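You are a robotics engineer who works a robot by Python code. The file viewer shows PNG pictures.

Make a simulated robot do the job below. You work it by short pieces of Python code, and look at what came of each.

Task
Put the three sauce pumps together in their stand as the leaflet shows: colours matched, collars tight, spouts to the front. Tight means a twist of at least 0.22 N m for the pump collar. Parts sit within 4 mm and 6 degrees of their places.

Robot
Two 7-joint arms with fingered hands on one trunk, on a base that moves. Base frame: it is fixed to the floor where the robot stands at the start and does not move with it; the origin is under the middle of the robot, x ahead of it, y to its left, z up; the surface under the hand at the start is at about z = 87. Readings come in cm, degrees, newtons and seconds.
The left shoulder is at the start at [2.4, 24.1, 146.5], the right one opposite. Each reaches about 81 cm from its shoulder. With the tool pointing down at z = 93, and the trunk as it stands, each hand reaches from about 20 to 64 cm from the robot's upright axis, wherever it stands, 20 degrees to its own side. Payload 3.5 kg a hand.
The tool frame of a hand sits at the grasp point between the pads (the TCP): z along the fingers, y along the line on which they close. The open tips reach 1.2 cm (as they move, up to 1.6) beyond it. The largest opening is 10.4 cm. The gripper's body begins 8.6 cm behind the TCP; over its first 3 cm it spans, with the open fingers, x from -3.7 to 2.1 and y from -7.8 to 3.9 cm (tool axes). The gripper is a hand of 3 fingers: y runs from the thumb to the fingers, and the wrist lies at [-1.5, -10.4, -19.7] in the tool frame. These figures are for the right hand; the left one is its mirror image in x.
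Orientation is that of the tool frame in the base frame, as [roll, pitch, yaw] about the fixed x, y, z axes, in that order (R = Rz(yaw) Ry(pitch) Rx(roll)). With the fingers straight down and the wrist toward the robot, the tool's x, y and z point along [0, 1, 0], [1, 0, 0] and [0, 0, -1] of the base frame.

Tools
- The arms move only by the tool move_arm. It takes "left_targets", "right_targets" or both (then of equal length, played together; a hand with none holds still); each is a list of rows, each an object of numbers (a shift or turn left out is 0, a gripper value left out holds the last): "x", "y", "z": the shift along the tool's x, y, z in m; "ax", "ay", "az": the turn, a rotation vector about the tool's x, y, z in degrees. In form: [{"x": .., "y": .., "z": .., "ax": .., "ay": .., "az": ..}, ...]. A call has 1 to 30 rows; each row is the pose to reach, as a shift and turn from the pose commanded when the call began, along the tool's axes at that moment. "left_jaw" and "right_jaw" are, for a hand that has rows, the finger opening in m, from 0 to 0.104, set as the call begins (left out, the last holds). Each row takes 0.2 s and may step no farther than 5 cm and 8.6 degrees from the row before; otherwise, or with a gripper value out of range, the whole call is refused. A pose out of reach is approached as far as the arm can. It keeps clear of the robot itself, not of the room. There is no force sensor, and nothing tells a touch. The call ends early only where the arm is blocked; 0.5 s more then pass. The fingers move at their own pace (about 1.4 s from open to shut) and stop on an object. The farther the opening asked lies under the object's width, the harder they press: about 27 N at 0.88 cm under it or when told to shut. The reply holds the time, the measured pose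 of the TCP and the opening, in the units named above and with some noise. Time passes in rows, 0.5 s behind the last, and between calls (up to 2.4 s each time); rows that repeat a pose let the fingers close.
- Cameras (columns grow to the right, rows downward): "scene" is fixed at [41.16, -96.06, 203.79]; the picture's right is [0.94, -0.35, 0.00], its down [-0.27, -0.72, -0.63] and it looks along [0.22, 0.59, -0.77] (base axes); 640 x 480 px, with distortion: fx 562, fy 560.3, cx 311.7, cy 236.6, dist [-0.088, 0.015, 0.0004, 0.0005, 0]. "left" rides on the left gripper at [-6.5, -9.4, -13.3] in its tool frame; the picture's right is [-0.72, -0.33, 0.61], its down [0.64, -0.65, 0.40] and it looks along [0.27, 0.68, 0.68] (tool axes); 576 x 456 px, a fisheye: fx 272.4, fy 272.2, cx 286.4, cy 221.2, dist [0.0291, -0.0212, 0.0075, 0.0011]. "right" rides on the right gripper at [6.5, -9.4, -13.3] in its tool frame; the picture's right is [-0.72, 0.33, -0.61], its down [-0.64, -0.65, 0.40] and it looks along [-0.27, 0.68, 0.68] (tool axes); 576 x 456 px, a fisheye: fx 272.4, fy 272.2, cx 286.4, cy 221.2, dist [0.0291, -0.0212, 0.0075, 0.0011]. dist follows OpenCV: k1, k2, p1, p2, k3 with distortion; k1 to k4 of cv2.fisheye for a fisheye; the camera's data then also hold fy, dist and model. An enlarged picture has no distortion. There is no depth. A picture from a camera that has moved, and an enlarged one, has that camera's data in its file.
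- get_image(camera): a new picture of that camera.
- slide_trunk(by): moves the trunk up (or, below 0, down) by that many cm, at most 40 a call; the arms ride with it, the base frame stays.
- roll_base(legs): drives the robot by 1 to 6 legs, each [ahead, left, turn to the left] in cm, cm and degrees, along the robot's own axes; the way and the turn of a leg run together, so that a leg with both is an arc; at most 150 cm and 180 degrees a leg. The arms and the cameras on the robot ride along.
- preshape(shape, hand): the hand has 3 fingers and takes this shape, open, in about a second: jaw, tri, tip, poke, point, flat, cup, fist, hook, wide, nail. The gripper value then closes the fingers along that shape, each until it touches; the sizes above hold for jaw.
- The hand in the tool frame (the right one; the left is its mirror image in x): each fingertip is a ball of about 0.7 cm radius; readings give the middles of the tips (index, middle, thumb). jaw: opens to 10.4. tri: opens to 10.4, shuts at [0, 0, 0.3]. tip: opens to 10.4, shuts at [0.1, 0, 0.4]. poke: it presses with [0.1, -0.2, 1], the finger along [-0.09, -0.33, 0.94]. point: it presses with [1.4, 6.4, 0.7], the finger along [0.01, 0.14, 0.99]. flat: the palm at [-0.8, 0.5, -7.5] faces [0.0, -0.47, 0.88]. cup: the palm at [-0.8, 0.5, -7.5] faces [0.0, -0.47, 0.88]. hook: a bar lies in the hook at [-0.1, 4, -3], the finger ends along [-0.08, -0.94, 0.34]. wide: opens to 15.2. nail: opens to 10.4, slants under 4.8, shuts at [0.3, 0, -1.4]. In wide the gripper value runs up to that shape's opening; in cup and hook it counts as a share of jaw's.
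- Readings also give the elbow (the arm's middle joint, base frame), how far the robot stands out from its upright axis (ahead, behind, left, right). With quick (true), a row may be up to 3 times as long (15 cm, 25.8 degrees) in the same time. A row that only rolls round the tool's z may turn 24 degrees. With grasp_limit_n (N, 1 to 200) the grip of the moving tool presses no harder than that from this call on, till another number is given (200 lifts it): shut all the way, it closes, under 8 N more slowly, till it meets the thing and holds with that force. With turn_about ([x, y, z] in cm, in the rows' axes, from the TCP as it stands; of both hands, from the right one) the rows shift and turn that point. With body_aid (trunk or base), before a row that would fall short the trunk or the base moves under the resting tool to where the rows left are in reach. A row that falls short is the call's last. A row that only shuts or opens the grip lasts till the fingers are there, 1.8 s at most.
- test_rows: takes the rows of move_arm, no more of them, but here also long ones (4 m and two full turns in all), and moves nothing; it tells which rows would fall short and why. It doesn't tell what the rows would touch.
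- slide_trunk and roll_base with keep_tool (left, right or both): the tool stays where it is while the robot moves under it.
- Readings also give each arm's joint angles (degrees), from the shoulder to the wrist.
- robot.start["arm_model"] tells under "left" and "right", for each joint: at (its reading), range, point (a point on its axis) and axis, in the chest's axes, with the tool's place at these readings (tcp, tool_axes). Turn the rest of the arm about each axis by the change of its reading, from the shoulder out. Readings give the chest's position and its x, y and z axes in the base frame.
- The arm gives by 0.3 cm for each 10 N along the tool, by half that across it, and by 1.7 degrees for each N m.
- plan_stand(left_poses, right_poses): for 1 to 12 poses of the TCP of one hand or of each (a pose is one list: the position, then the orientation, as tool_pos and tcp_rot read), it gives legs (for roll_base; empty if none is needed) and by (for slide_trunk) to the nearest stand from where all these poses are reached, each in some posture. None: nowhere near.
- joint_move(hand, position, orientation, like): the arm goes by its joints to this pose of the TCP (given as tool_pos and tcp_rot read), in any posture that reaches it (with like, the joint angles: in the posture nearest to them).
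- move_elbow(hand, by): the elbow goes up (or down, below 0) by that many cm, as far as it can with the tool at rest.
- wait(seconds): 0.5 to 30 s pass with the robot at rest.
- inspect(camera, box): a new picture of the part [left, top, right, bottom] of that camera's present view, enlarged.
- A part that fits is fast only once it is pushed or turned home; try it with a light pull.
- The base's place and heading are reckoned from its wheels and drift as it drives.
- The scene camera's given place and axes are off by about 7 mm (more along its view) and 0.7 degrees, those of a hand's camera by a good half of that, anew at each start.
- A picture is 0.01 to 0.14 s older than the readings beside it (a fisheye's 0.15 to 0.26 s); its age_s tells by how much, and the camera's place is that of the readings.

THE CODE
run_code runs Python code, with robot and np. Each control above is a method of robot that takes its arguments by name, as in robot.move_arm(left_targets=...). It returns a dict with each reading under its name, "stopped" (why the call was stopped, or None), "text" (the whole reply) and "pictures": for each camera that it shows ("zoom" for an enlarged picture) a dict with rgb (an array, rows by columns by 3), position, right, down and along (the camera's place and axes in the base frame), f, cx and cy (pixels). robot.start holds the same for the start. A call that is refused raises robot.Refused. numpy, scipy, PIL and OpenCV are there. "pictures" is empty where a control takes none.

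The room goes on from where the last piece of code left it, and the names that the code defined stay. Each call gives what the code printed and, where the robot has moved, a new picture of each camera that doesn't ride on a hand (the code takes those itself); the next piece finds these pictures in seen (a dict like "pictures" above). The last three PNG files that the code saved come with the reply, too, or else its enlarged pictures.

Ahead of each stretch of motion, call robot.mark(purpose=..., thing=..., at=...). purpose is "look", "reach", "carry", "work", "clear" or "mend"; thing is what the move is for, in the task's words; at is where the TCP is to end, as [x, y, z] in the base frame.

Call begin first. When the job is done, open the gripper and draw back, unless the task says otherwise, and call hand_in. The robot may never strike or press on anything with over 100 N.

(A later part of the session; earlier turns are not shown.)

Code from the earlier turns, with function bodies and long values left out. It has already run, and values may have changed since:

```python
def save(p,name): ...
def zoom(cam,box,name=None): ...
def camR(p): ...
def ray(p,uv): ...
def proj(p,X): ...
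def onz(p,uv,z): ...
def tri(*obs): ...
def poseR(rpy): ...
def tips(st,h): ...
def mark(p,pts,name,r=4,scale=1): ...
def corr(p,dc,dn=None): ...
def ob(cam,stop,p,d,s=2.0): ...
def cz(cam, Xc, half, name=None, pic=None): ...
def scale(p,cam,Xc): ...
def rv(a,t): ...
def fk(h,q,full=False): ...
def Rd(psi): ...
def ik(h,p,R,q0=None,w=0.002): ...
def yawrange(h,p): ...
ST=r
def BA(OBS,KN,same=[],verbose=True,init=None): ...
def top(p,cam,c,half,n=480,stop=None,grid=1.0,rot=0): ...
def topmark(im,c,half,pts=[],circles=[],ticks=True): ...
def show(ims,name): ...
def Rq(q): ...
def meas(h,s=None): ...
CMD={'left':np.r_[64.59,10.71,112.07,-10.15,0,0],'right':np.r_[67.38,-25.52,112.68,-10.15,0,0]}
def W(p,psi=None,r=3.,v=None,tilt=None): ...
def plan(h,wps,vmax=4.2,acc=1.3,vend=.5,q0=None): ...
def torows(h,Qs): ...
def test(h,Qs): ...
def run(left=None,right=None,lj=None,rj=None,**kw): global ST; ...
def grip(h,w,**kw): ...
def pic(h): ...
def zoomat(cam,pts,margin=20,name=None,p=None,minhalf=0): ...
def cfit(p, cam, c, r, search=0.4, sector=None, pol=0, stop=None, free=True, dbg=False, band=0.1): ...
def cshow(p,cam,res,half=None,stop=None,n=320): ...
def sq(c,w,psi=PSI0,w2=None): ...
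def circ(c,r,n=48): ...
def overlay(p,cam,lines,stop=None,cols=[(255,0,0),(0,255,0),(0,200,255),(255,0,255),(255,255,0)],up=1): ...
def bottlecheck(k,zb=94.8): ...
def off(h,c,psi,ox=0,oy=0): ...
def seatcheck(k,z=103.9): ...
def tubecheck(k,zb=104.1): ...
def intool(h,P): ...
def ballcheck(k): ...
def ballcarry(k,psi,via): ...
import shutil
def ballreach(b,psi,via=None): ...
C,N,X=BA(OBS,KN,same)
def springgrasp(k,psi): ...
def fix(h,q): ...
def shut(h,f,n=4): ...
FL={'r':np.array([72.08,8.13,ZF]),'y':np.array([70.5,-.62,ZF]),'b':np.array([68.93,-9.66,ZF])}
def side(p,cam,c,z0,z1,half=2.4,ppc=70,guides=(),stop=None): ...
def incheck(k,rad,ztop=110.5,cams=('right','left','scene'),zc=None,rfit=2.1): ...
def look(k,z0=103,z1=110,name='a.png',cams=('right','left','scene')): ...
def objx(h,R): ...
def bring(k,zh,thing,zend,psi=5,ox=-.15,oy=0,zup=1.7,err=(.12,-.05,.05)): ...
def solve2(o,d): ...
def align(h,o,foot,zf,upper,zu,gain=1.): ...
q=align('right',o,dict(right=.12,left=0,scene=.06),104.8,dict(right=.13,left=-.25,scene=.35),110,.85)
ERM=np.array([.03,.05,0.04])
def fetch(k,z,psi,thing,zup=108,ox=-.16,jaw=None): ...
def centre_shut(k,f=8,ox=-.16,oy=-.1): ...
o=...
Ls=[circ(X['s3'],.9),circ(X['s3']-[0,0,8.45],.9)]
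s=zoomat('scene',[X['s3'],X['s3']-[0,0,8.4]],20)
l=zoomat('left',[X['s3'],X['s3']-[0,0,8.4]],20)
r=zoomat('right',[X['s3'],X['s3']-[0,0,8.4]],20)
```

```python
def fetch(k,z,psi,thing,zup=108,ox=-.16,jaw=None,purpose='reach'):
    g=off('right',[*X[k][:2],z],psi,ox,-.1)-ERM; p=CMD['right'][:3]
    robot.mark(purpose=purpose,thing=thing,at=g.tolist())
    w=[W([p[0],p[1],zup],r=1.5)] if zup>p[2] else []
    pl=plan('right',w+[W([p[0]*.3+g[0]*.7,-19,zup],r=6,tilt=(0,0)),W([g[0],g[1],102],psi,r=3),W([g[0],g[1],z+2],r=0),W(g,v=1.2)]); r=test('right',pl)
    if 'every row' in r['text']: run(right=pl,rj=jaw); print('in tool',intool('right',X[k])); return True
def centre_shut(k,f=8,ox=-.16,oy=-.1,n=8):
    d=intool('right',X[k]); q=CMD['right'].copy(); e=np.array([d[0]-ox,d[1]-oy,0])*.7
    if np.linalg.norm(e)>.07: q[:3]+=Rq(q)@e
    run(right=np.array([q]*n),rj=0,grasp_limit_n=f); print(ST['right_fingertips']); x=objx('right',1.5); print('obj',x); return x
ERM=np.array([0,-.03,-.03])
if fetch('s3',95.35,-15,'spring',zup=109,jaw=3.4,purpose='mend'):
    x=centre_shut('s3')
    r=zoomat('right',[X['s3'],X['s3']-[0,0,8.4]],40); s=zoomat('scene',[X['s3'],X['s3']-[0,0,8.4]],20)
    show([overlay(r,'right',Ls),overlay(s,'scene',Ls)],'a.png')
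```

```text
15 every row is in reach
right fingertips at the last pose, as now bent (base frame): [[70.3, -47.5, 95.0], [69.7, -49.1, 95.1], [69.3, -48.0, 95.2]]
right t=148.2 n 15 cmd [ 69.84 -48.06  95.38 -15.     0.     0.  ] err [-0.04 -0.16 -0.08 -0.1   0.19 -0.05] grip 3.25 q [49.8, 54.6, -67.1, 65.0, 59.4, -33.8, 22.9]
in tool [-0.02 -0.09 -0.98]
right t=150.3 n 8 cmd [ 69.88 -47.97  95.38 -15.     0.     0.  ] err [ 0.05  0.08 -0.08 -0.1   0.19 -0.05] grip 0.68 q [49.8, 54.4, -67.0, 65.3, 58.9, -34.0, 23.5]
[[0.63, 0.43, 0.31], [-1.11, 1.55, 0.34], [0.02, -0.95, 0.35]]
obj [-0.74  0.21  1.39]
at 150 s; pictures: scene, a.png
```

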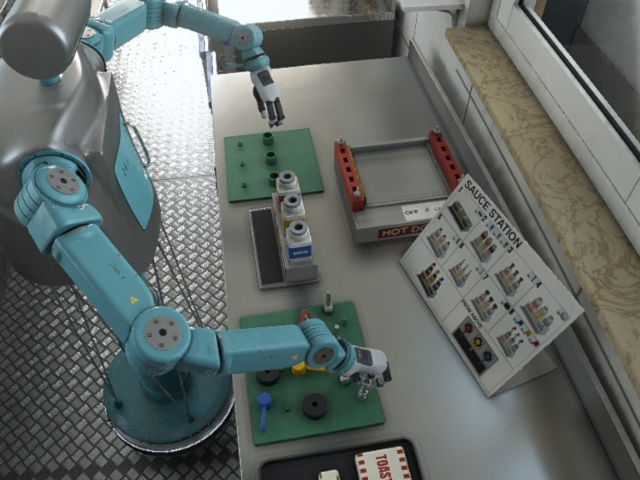

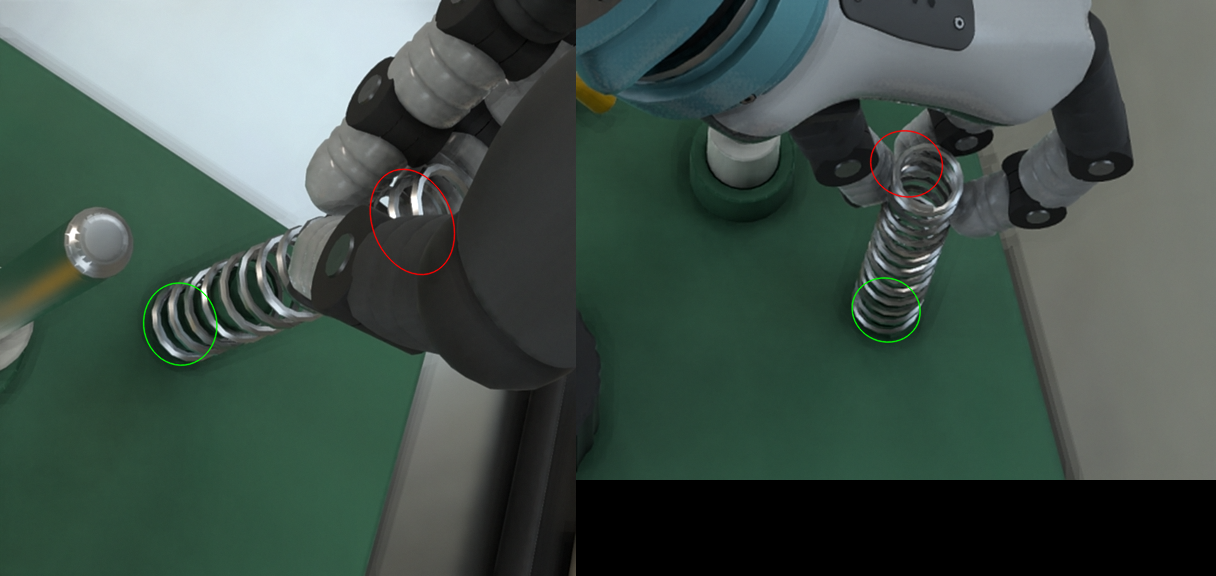

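```python
robot.mark(purpose='carry',thing='spring',at=[68.9,-9.2,105.8])
p=CMD['right'][:3]
run(right=plan('right',[W([p[0],p[1],96.2],v=.7)])); print(ST['right_fingertips'],objx('right',1.5))
r=zoomat('right',[X['s3'],X['s3']-[0,0,8.4]],40); s=zoomat('scene',[X['s3'],X['s3']-[0,0,8.4]],20)
show([overlay(r,'right',Ls),overlay(s,'scene',Ls)],'a.png')
```

```text
right t=151.2 n 2 cmd [ 69.88 -47.97  96.2  -15.     0.     0.  ] err [ 0.03  0.14  0.02 -0.1   0.19 -0.05] grip 0.66 q [50.2, 55.3, -66.7, 66.9, 58.6, -35.1, 24.1]
[[0.63, 0.43, 0.31], [-1.18, 1.41, 0.42], [0.14, -1.02, 0.12]] [-0.73  0.08  1.4 ]
at 151 s; pictures: scene, a.png
```

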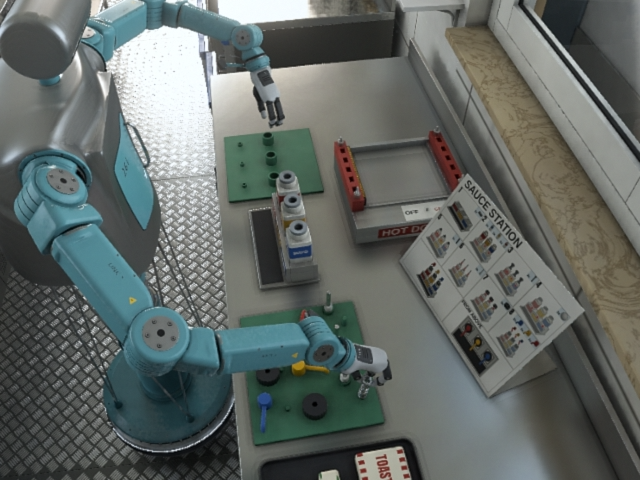

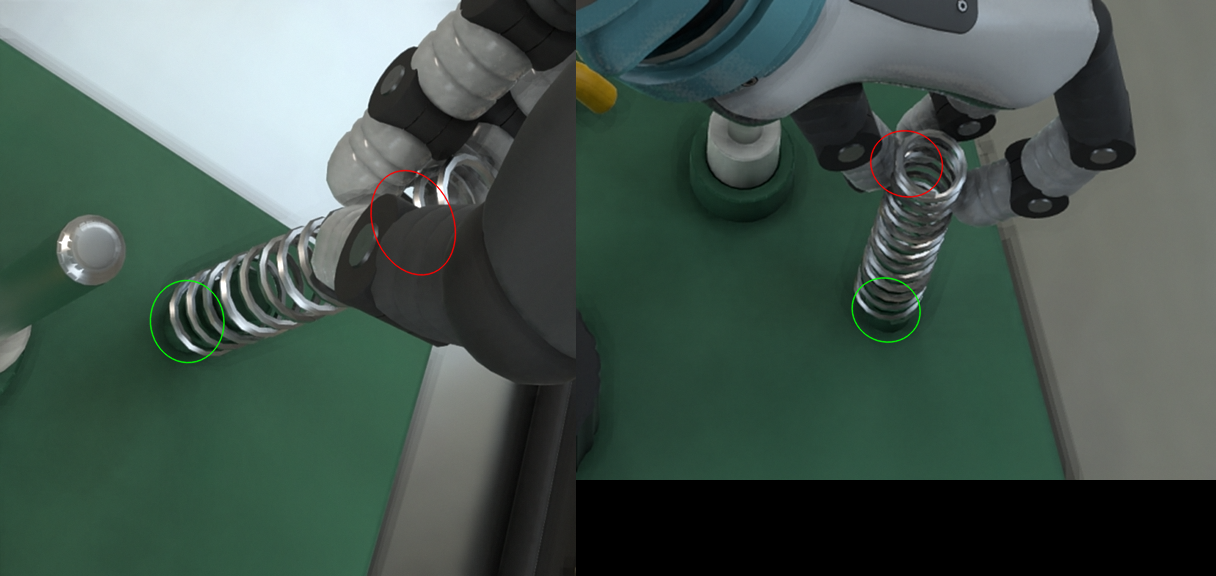

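```python
def bring(k,zh,thing,zend,psi=5,ox=-.15,oy=0,zup=1.7,err=(0,.05,-.1),tilt=(0,0)):
    t=off('right',[*FL[k][:2],zh],psi,ox,oy)-np.array(err); p=CMD['right'][:3]
    robot.mark(purpose='carry',thing=thing,at=[t[0],t[1],zend])
    pl=plan('right',[W([p[0],p[1],p[2]+2.2],v=1.5,r=0),W([p[0],p[1],zh+zup-4],r=6),W([t[0],-17,zh+zup],r=5,tilt=tilt),W([t[0],t[1],zh+zup],psi,r=1.2),W(t)]); r=test('right',pl)
    if 'every row' in r['text']: run(right=pl); print(ST['right_fingertips']); return True
if bring('b',112.3,'spring',105.8,ox=-.73,oy=.15,tilt=(-3.5,-2.6)): o=incheck('b',.88)
```

```text
16 every row is in reach
right fingertips at the last pose, as now bent (base frame): [[69.1, -8.3, 112.0], [70.3, -10.1, 112.1], [67.8, -9.0, 112.1]]
right t=154.9 n 16 cmd [ 68.72  -9.   112.4    5.    -3.5   -2.6 ] err [ 0.09 -0.15 -0.16  0.06  0.19  0.3 ] grip 0.71 q [67.3, 29.9, -74.3, 114.0, 35.5, -85.5, 60.9]
[[0.52, 0.38, 0.25], [-1.11, 1.47, 0.43], [0.01, -1.08, 0.25]]
right flange [ 68.9  -9.5 104. ] 0.006 t [-0.53 -0.85]
left flange [ 69.    -9.47 104.  ] 0.013 t [-1.  -0.1]
scene flange [ 68.87  -9.67 104.  ] 0.015 t [ 0.95 -0.3 ]
at 155 s; pictures: scene, a.png
```

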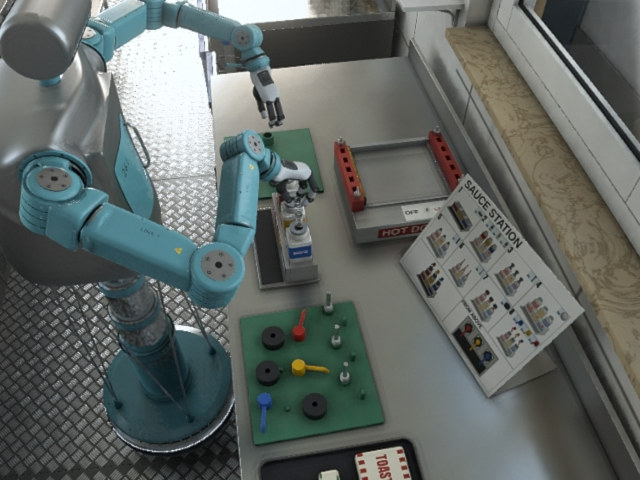

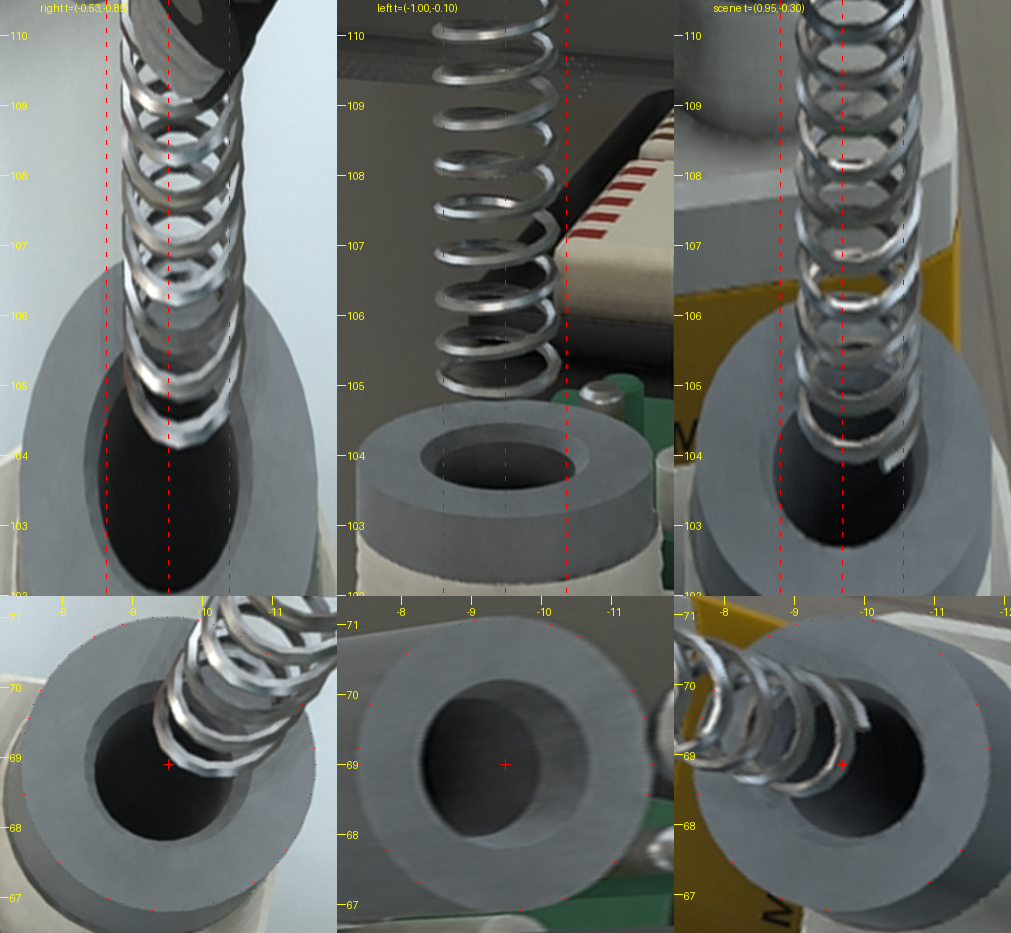

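```python
f=solve2(o,dict(right=.24,left=-.12,scene=.26)); print(f)
q=CMD['right'].copy(); q[:2]-=f
run(right=plan('right',[W([q[0],q[1],112.1],v=.5,r=.1),W([q[0],q[1],110.4],v=.7,r=0),W([q[0],q[1],105.9],v=1.6)]))
look('b',103,108)
```

```text
[ 0.15 -0.38]
right t=156.6 n 7 cmd [ 68.56  -8.62 105.9    5.    -3.5   -2.6 ] err [ 0.07 -0.09 -0.05 -0.22 -0.18 -0.11] grip 0.71 q [60.5, 29.2, -78.3, 110.3, 26.6, -79.5, 62.5]
at 157 s; pictures: scene, a.png
```

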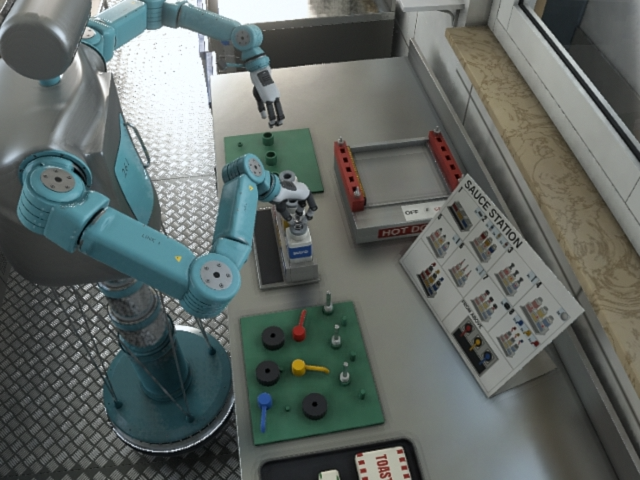

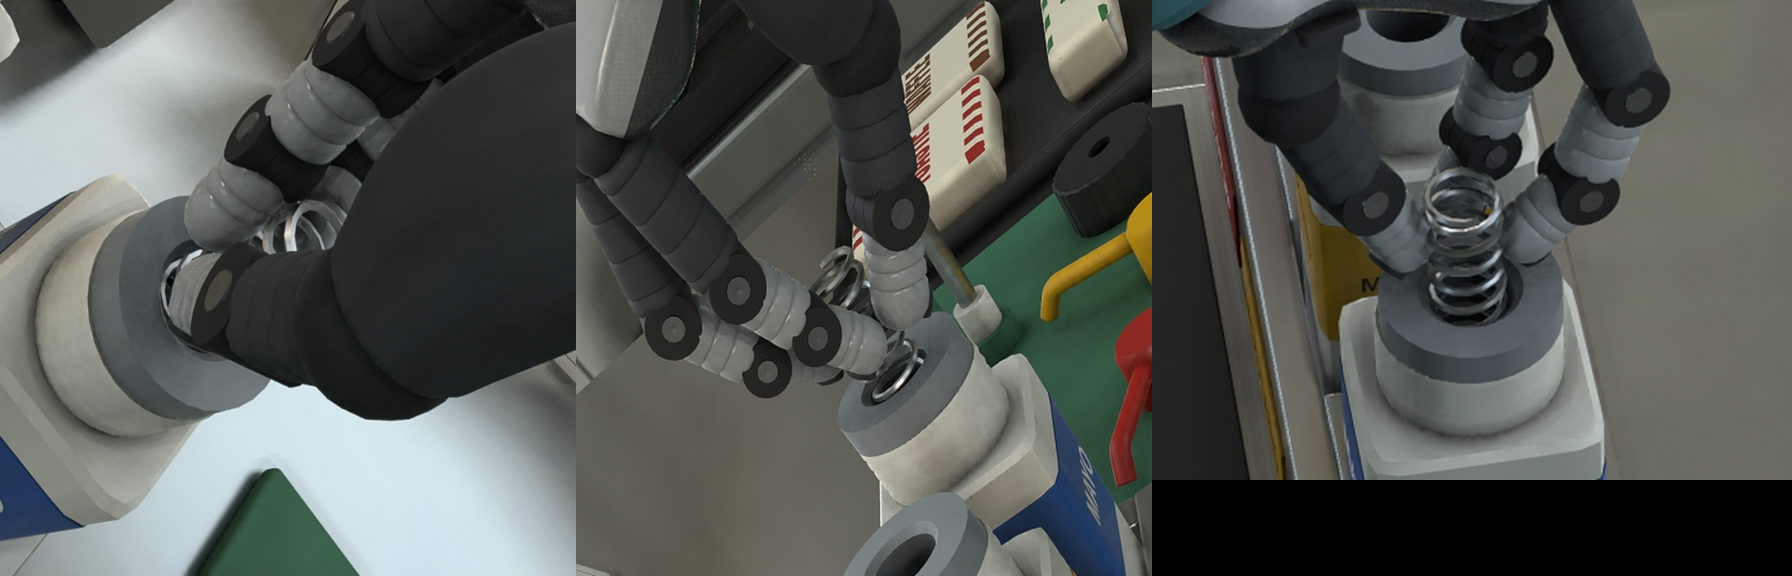

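```python
robot.mark(purpose='clear',thing='spring',at=[68.6,-8.6,108])
grip('right',3.0); look('b',103,106,'b.png')
def fetch(k,z,psi,thing,zup=108,ox=-.16,jaw=None,purpose='reach',via=True):
    g=off('right',[*X[k][:2],z],psi,ox,-.1)-ERM; p=CMD['right'][:3]
    robot.mark(purpose=purpose,thing=thing,at=g.tolist())
    w=[W([p[0],p[1],zup],r=1.5)] if zup>p[2] else []
    pl=plan('right',w+[W([p[0]*.3+g[0]*.7,-18,zup],r=5,tilt=(0,0)),W([g[0],g[1],102],psi,r=3),W([g[0],g[1],z+2],r=0),W(g,v=1.2)]); r=test('right',pl)
    if 'every row' in r['text']: run(right=pl,rj=jaw); print('in tool',intool('right',X[k])); return True
def partlook(k,rt,H=8.03,rb=.95):
    Ls=[circ(X[k],rt),circ(X[k]-[0,0,H-2.6],rb)]
    r=zoomat('right',[X[k],X[k]-[0,0,H]],40); s=zoomat('scene',[X[k],X[k]-[0,0,H]],20)
    show([overlay(r,'right',Ls),overlay(s,'scene',Ls)],'a.png'); return r,s
if fetch('p1',95.0,-5,'piston'): r,s=partlook('p1',.5)
```

```text
right t=158.0 n 1 cmd [ 68.56  -8.62 105.9    5.    -3.5   -2.6 ] err [-0.    0.02  0.09 -0.12 -0.08 -0.11] grip 3.03 q [60.5, 29.2, -78.3, 110.4, 26.6, -79.5, 62.5]
10 every row is in reach
right fingertips at the last pose, as now bent (base frame): [[73.3, -24.0, 94.6], [73.1, -25.7, 94.6], [68.8, -24.2, 94.7]]
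right t=160.4 n 10 cmd [ 71.   -24.42  95.03  -5.     0.     0.  ] err [-0.08 -0.08 -0.17 -0.2   0.22  0.18] grip 3.03 q [50.0, 42.3, -74.6, 90.3, 28.8, -52.0, 56.3]
in tool [-0.1  -0.03 -0.97]
at 160 s; pictures: scene, b.png, a.png
```

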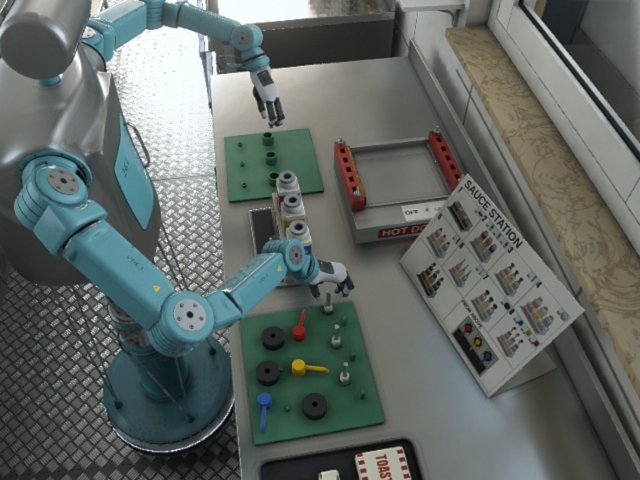

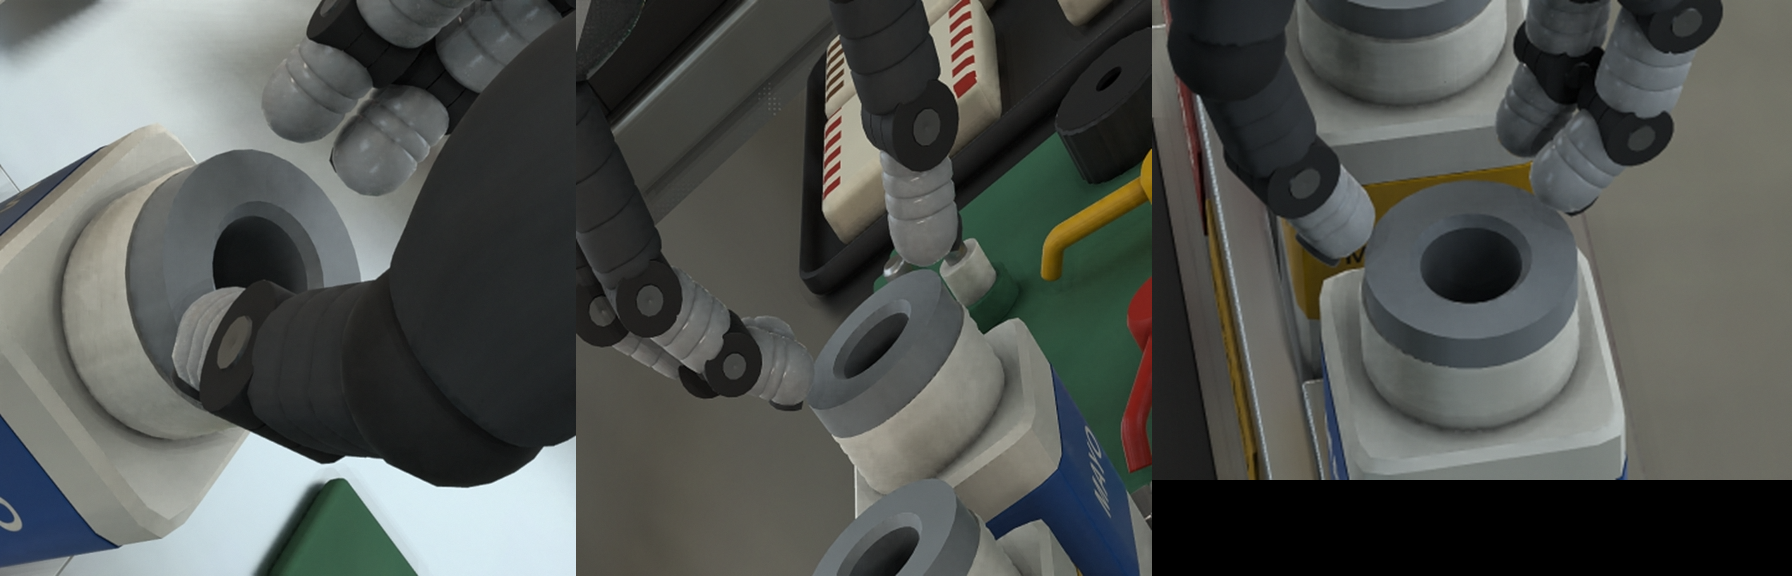

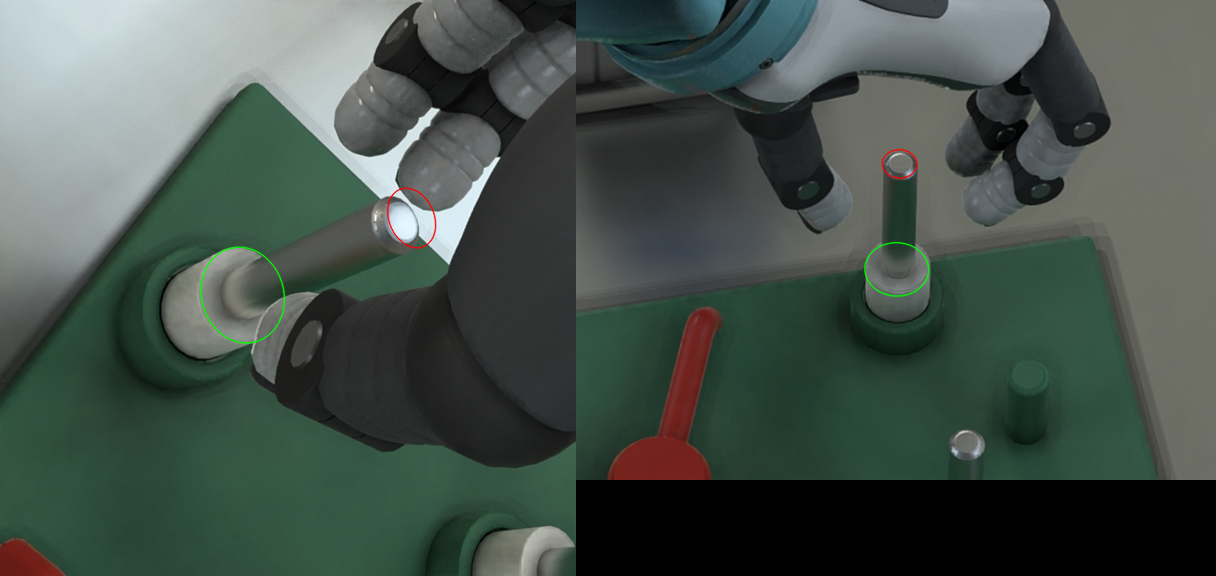

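```python
q=CMD['right'].copy(); q[:3]+=Rq(q)@[.12,0,0]
run(right=np.array([q]*8),rj=0,grasp_limit_n=8); print(ST['right_fingertips'],objx('right',1.2))
r,s=partlook('p1',.5)
```

```text
right t=162.2 n 8 cmd [ 71.01 -24.3   95.03  -5.     0.     0.  ] err [-0.01 -0.02 -0.01 -0.2   0.22  0.18] grip 0.19 q [50.1, 42.1, -74.5, 90.5, 28.8, -52.3, 56.4]
[[0.6, 0.56, 0.45], [-1.06, 0.68, 0.43], [0.11, -1.06, 0.28]] [-0.28 -0.06  1.07]
at 162 s; pictures: scene, a.png
```

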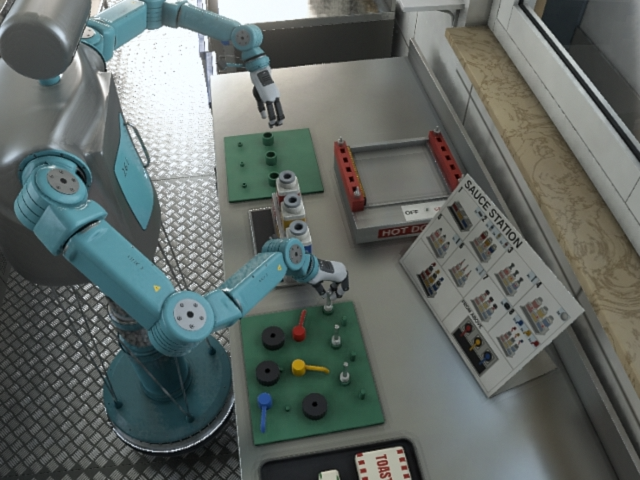

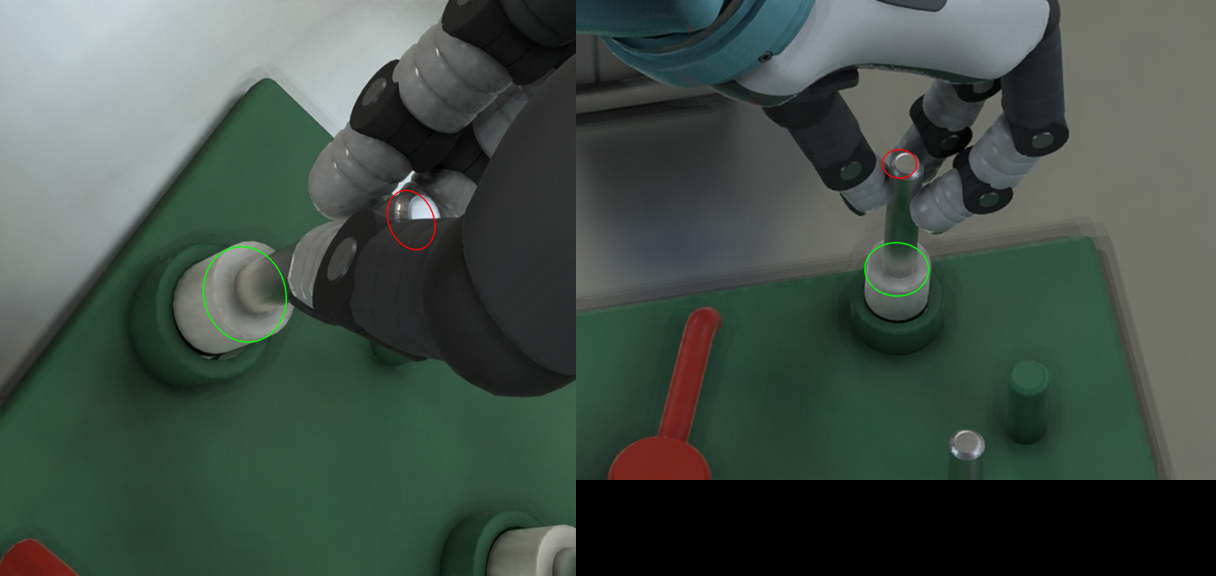

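```python
if bring('r',112.0,'piston',107.6,psi=10,ox=-.27,oy=-.03,err=(0,-.05,0)): o=incheck('r',.93)
```

```text
15 every row is in reach
right fingertips at the last pose, as now bent (base frame): [[72.5, 9.2, 111.6], [73.0, 7.5, 111.5], [71.1, 8.4, 111.7]]
right t=165.6 n 15 cmd [ 72.06   8.45 112.    10.     0.     0.  ] err [-0.05 -0.03 -0.03  0.   -0.06 -0.21] grip 0.2 q [71.8, 0.2, -79.0, 86.8, 36.3, -81.6, 62.6]
[[0.61, 0.41, 0.37], [-1.1, 0.61, 0.49], [0.11, -1.06, 0.28]]
right flange [ 71.95   8.08 104.  ] 0.008 t [-0.43 -0.9 ]
left flange [ 72.09   8.27 104.  ] 0.008 t [-0.96 -0.27]
scene flange [ 71.98   8.02 104.  ] 0.015 t [ 0.96 -0.28]
at 166 s; pictures: scene, a.png
```

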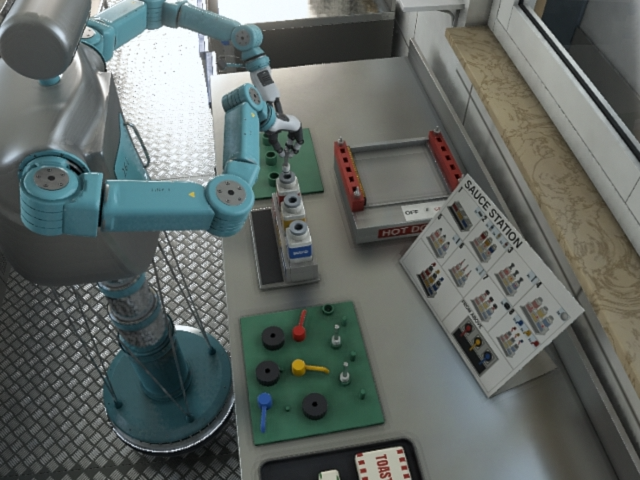

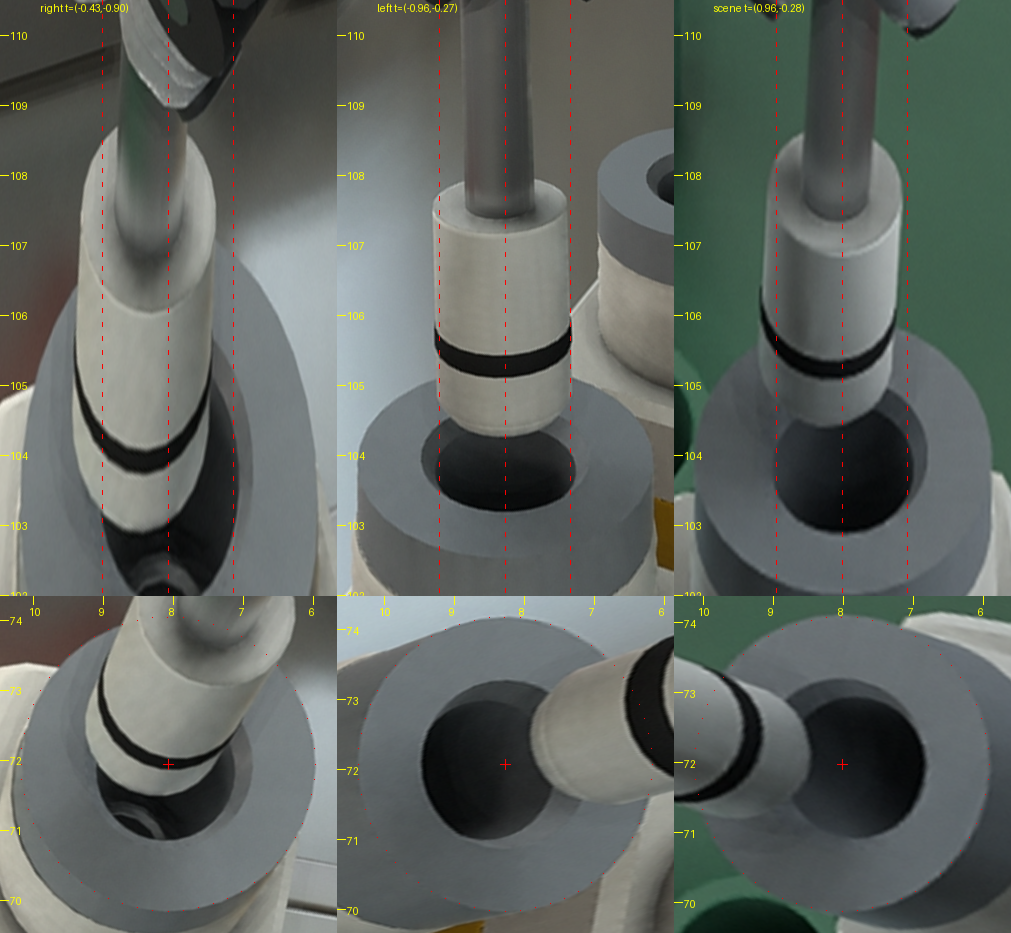

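```python
q=align('right',o,dict(right=-.39,left=-.02,scene=-.24),105,dict(right=-.17,left=-.12,scene=.03),110,.95)
run(right=plan('right',[W([q[0],q[1],111.9],tilt=q[4:],v=.8,r=.05),W([q[0],q[1],110.2],v=.6,r=0)]))
o=incheck('r',.96)
```

```text
foot [-0.11  0.48] upper [0.08 0.15] tilt [-3.59 -2.07]
right t=167.2 n 6 cmd [ 71.92   8.41 110.2   10.    -3.59  -2.07] err [ 0.1   0.04  0.04 -0.05  0.22 -0.14] grip 0.11 q [71.0, -1.2, -82.0, 85.9, 32.5, -82.2, 63.5]
right flange [ 72.11   8.23 104.  ] 0.014 t [-0.46 -0.89]
left flange [ 72.13   8.2  104.  ] 0.008 t [-0.96 -0.27]
scene flange [ 71.97   8.03 104.  ] 0.014 t [ 0.96 -0.28]
at 167 s; pictures: scene, a.png
```

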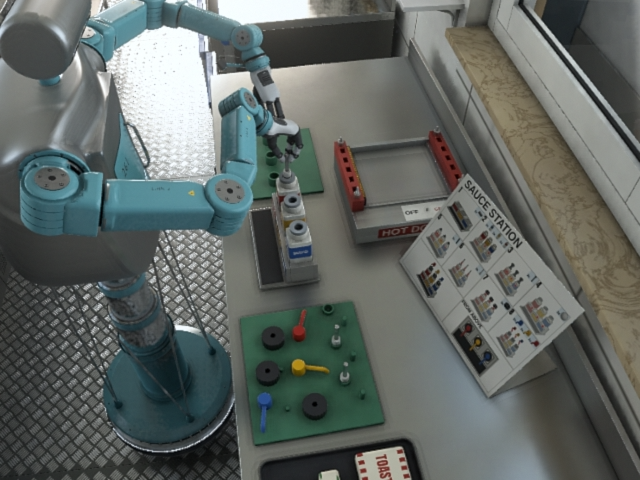

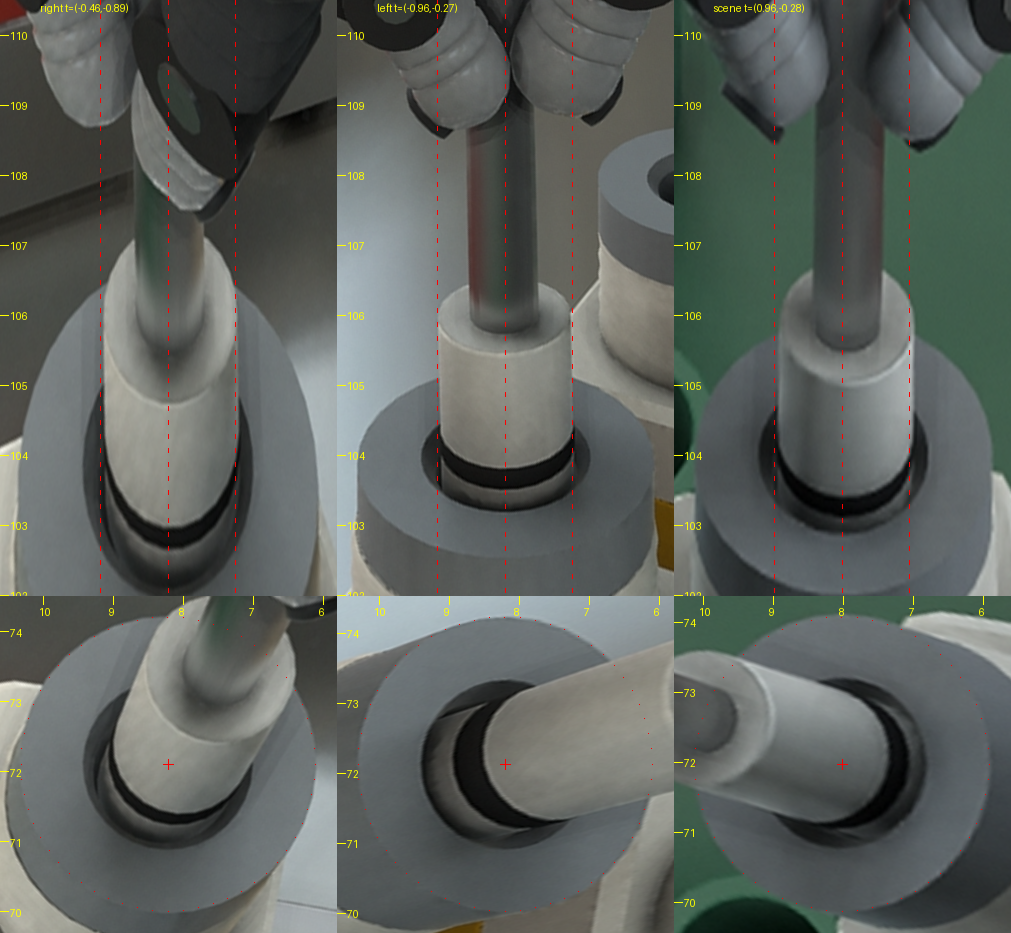

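```python
p=CMD['right'][:3]
run(right=plan('right',[W([p[0]-.05,p[1],108.1],v=.9)]))
robot.mark(purpose='clear',thing='piston',at=[p[0],p[1],112])
grip('right',3.0); o=incheck('r',.5)
```

```text
right t=168.1 n 3 cmd [ 71.87   8.41 108.1   10.    -3.59  -2.07] err [ 0.08 -0.01  0.07 -0.05  0.22 -0.14] grip 0.11 q [68.9, -1.0, -83.3, 84.7, 30.5, -80.1, 63.9]
right t=169.6 n 1 cmd [ 71.87   8.41 108.1   10.    -3.59  -2.07] err [ 0.06  0.01  0.08  0.05  0.31 -0.03] grip 2.88 q [68.9, -1.1, -83.3, 84.8, 30.5, -80.2, 63.9]
right flange [ 72.05   8.21 104.  ] 0.01 t [-0.45 -0.89]
left flange [ 72.12   8.2  104.  ] 0.008 t [-0.96 -0.27]
scene flange [ 71.98   8.02 104.  ] 0.016 t [ 0.96 -0.28]
at 170 s; pictures: scene, a.png
```

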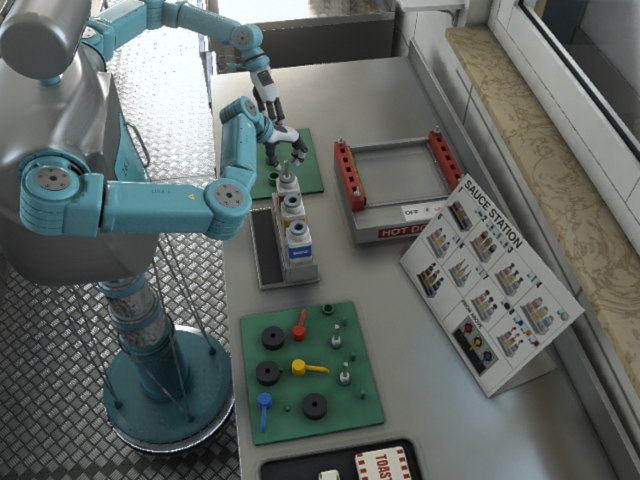

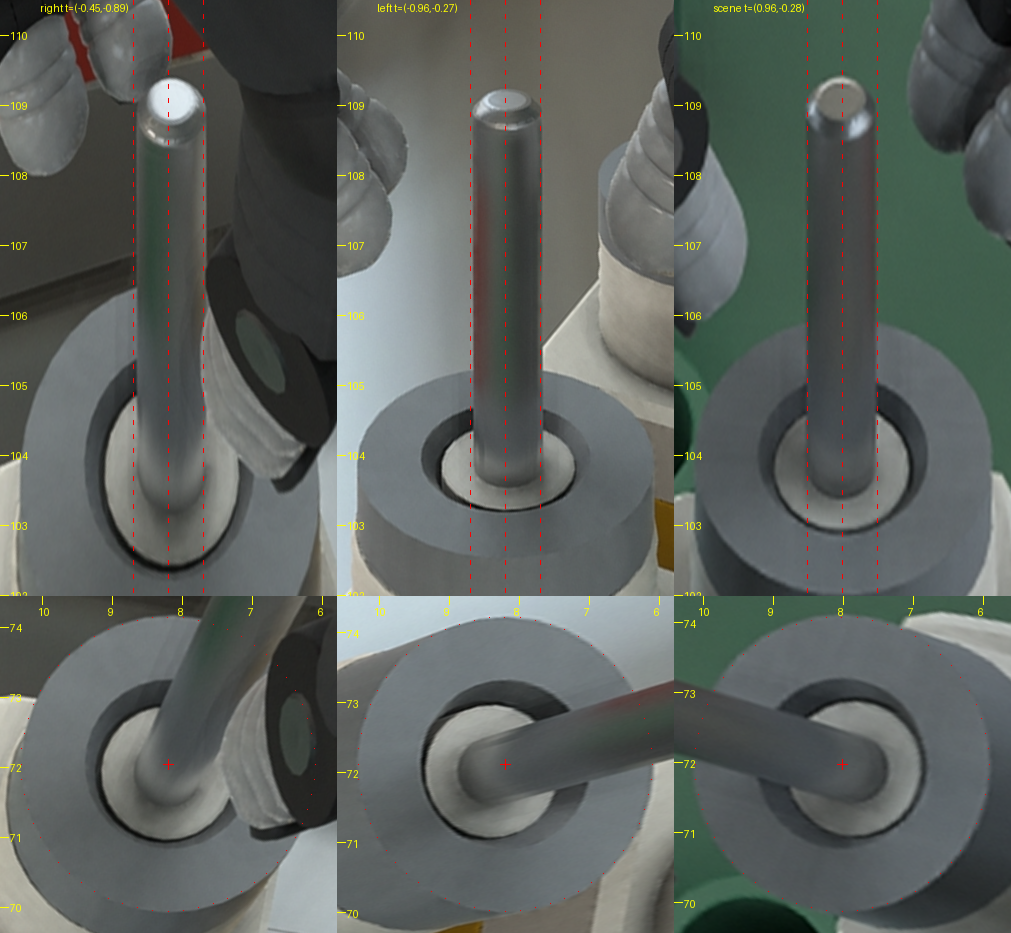

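```python
def fetch(k,z,psi,thing,zup=108,ox=-.16,jaw=None,purpose='reach'):
    g=off('right',[*X[k][:2],z],psi,ox,-.1)-ERM; p=CMD['right'][:3]
    robot.mark(purpose=purpose,thing=thing,at=g.tolist())
    w=[W([p[0],p[1],zup],r=1.5)] if zup>p[2] else []
    pl=plan('right',w+[W([p[0]*.3+g[0]*.7,-18,min(zup,111)-1],r=5,tilt=(0,0)),W([g[0],g[1],102],psi,r=3),W([g[0],g[1],z+2],r=0),W(g,v=1.2)]); r=test('right',pl)
    if 'every row' in r['text']: run(right=pl,rj=jaw); print('in tool',intool('right',X[k])); return True
if fetch('p2',95.0,-8,'piston',zup=111.5,ox=-.28):
    r,s=partlook('p2',.5)
    run(right=np.array([CMD['right']]*8),rj=0,grasp_limit_n=8); print(ST['right_fingertips'],objx('right',1.2))
    shutil.copy('a.png','b.png'); r,s=partlook('p2',.5)
```

```text
16 every row is in reach
right fingertips at the last pose, as now bent (base frame): [[71.7, -33.3, 94.6], [71.5, -35.0, 94.6], [67.2, -33.3, 94.7]]
right t=173.1 n 16 cmd [ 69.39 -33.66  95.03  -8.     0.     0.  ] err [ 0.05  0.03 -0.21  0.1  -0.03 -0.2 ] grip 2.94 q [50.5, 52.4, -75.2, 87.9, 35.5, -42.8, 51.4]
in tool [-0.35 -0.14 -1.01]
right t=176.2 n 8 cmd [ 69.39 -33.66  95.03  -8.     0.     0.  ] err [ 0.05  0.05 -0.19  0.1  -0.03 -0.2 ] grip 0.15 q [50.5, 52.4, -75.2, 87.9, 35.5, -42.8, 51.4]
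[[0.64, -0.06, 0.34], [-1.07, 0.75, 0.35], [0.08, -1.08, 0.22]] [-0.44 -0.13  1.08]
at 176 s; pictures: scene, b.png, a.png
```

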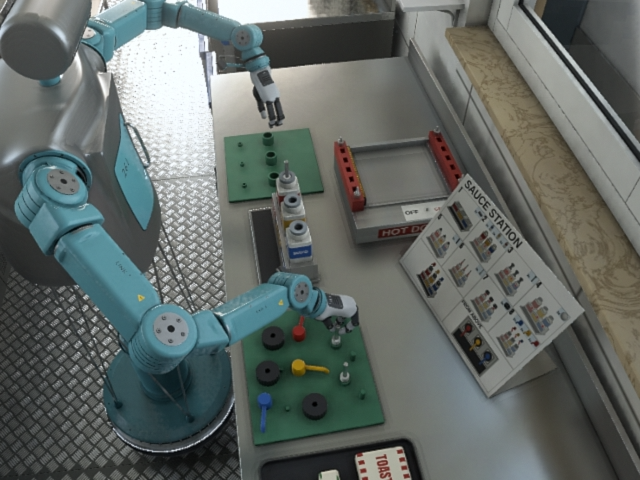

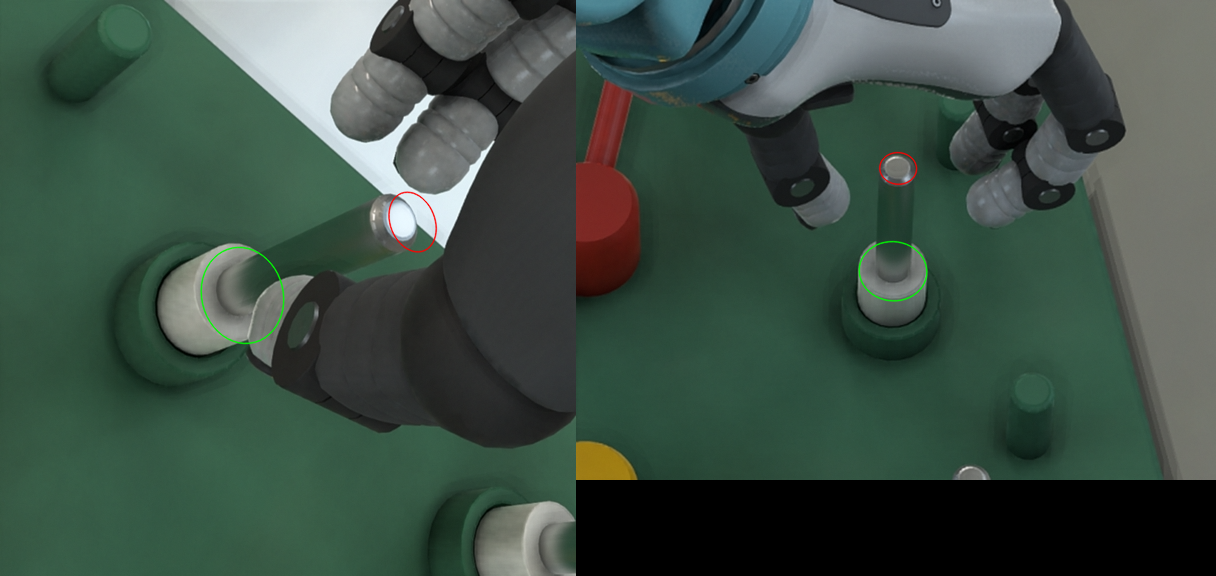

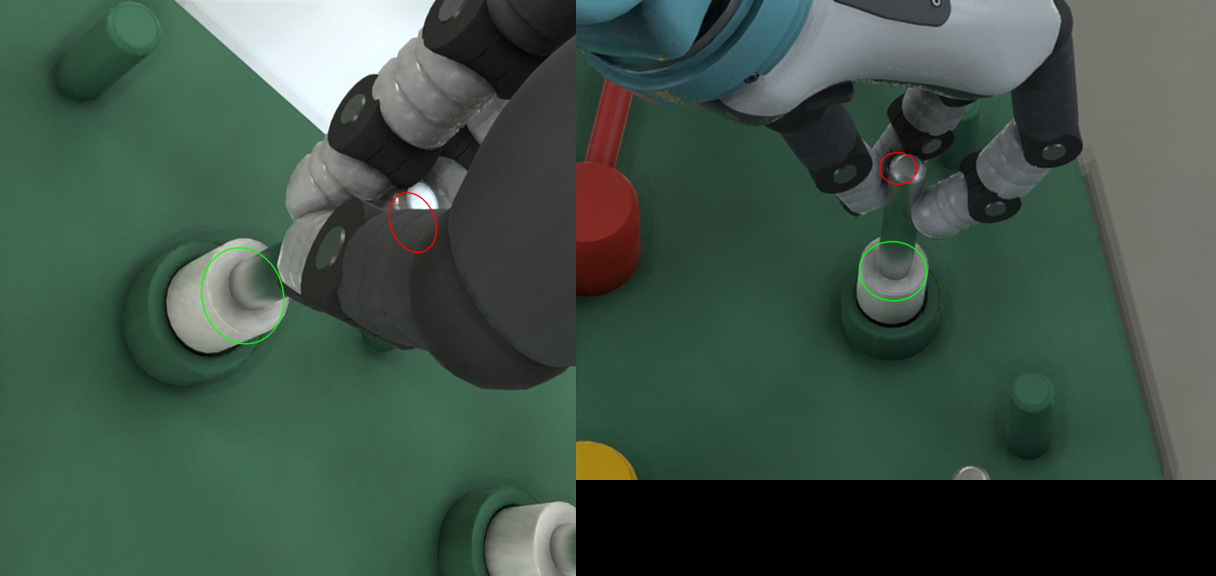

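```python
if bring('y',111.9,'piston',108,psi=5,ox=-.45,oy=-.1,err=(0.03,0,0),tilt=(-2.5,-2.5)): o=incheck('y',.96)
```

```text
15 every row is in reach
right fingertips at the last pose, as now bent (base frame): [[70.4, 0.4, 111.5], [71.4, -1.2, 111.6], [69.5, -0.1, 111.6]]
right t=179.6 n 15 cmd [ 70.53  -0.16 111.9    5.    -2.5   -2.5 ] err [ 0.07 -0.06 -0.05 -0.05  0.22 -0.1 ] grip 0.0 q [71.4, 14.3, -80.1, 102.3, 34.0, -86.0, 67.4]
[[0.54, -0.2, 0.32], [-1.07, 0.75, 0.35], [0.01, -1.09, 0.3]]
right flange [ 70.45  -0.38 104.  ] 0.012 t [-0.52 -0.86]
left flange [ 70.6   -0.45 104.  ] 0.009 t [-0.99 -0.17]
scene flange [ 70.47  -0.61 104.  ] 0.01 t [ 0.96 -0.29]
at 180 s; pictures: scene, a.png
```

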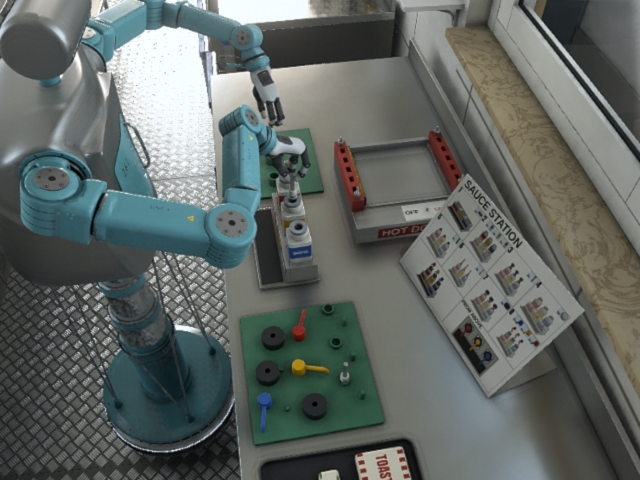

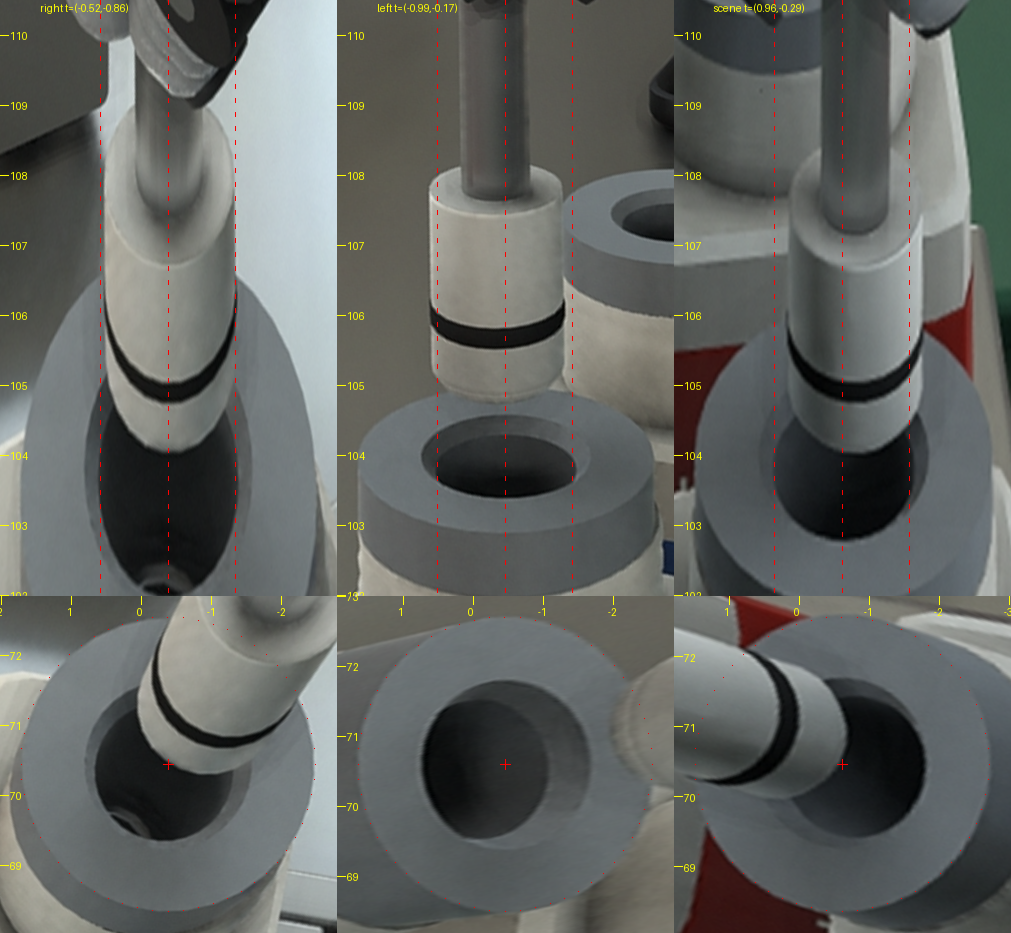

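```python
f=solve2(o,dict(right=.04,left=-.11,scene=.19)); print(f); q=CMD['right'].copy(); q[:2]-=f
run(right=plan('right',[W([q[0],q[1],111.7],v=.5,r=.1),W([q[0],q[1],110.0],v=.6,r=0),W([q[0],q[1],108.05],v=.9)]))
o=incheck('y',.5)
```

```text
[ 0.15 -0.14]
right t=181.3 n 6 cmd [ 70.38  -0.02 108.05   5.    -2.5   -2.5 ] err [ 0.17  0.07  0.1  -0.05  0.22 -0.1 ] grip 0.0 q [67.5, 14.3, -82.5, 100.4, 29.7, -82.4, 68.3]
right flange [ 70.58  -0.53 104.  ] 0.016 t [-0.52 -0.85]
left flange [ 70.6   -0.43 104.  ] 0.008 t [-0.99 -0.17]
scene flange [ 70.47  -0.61 104.  ] 0.012 t [ 0.96 -0.29]
at 181 s; pictures: scene, a.png
```

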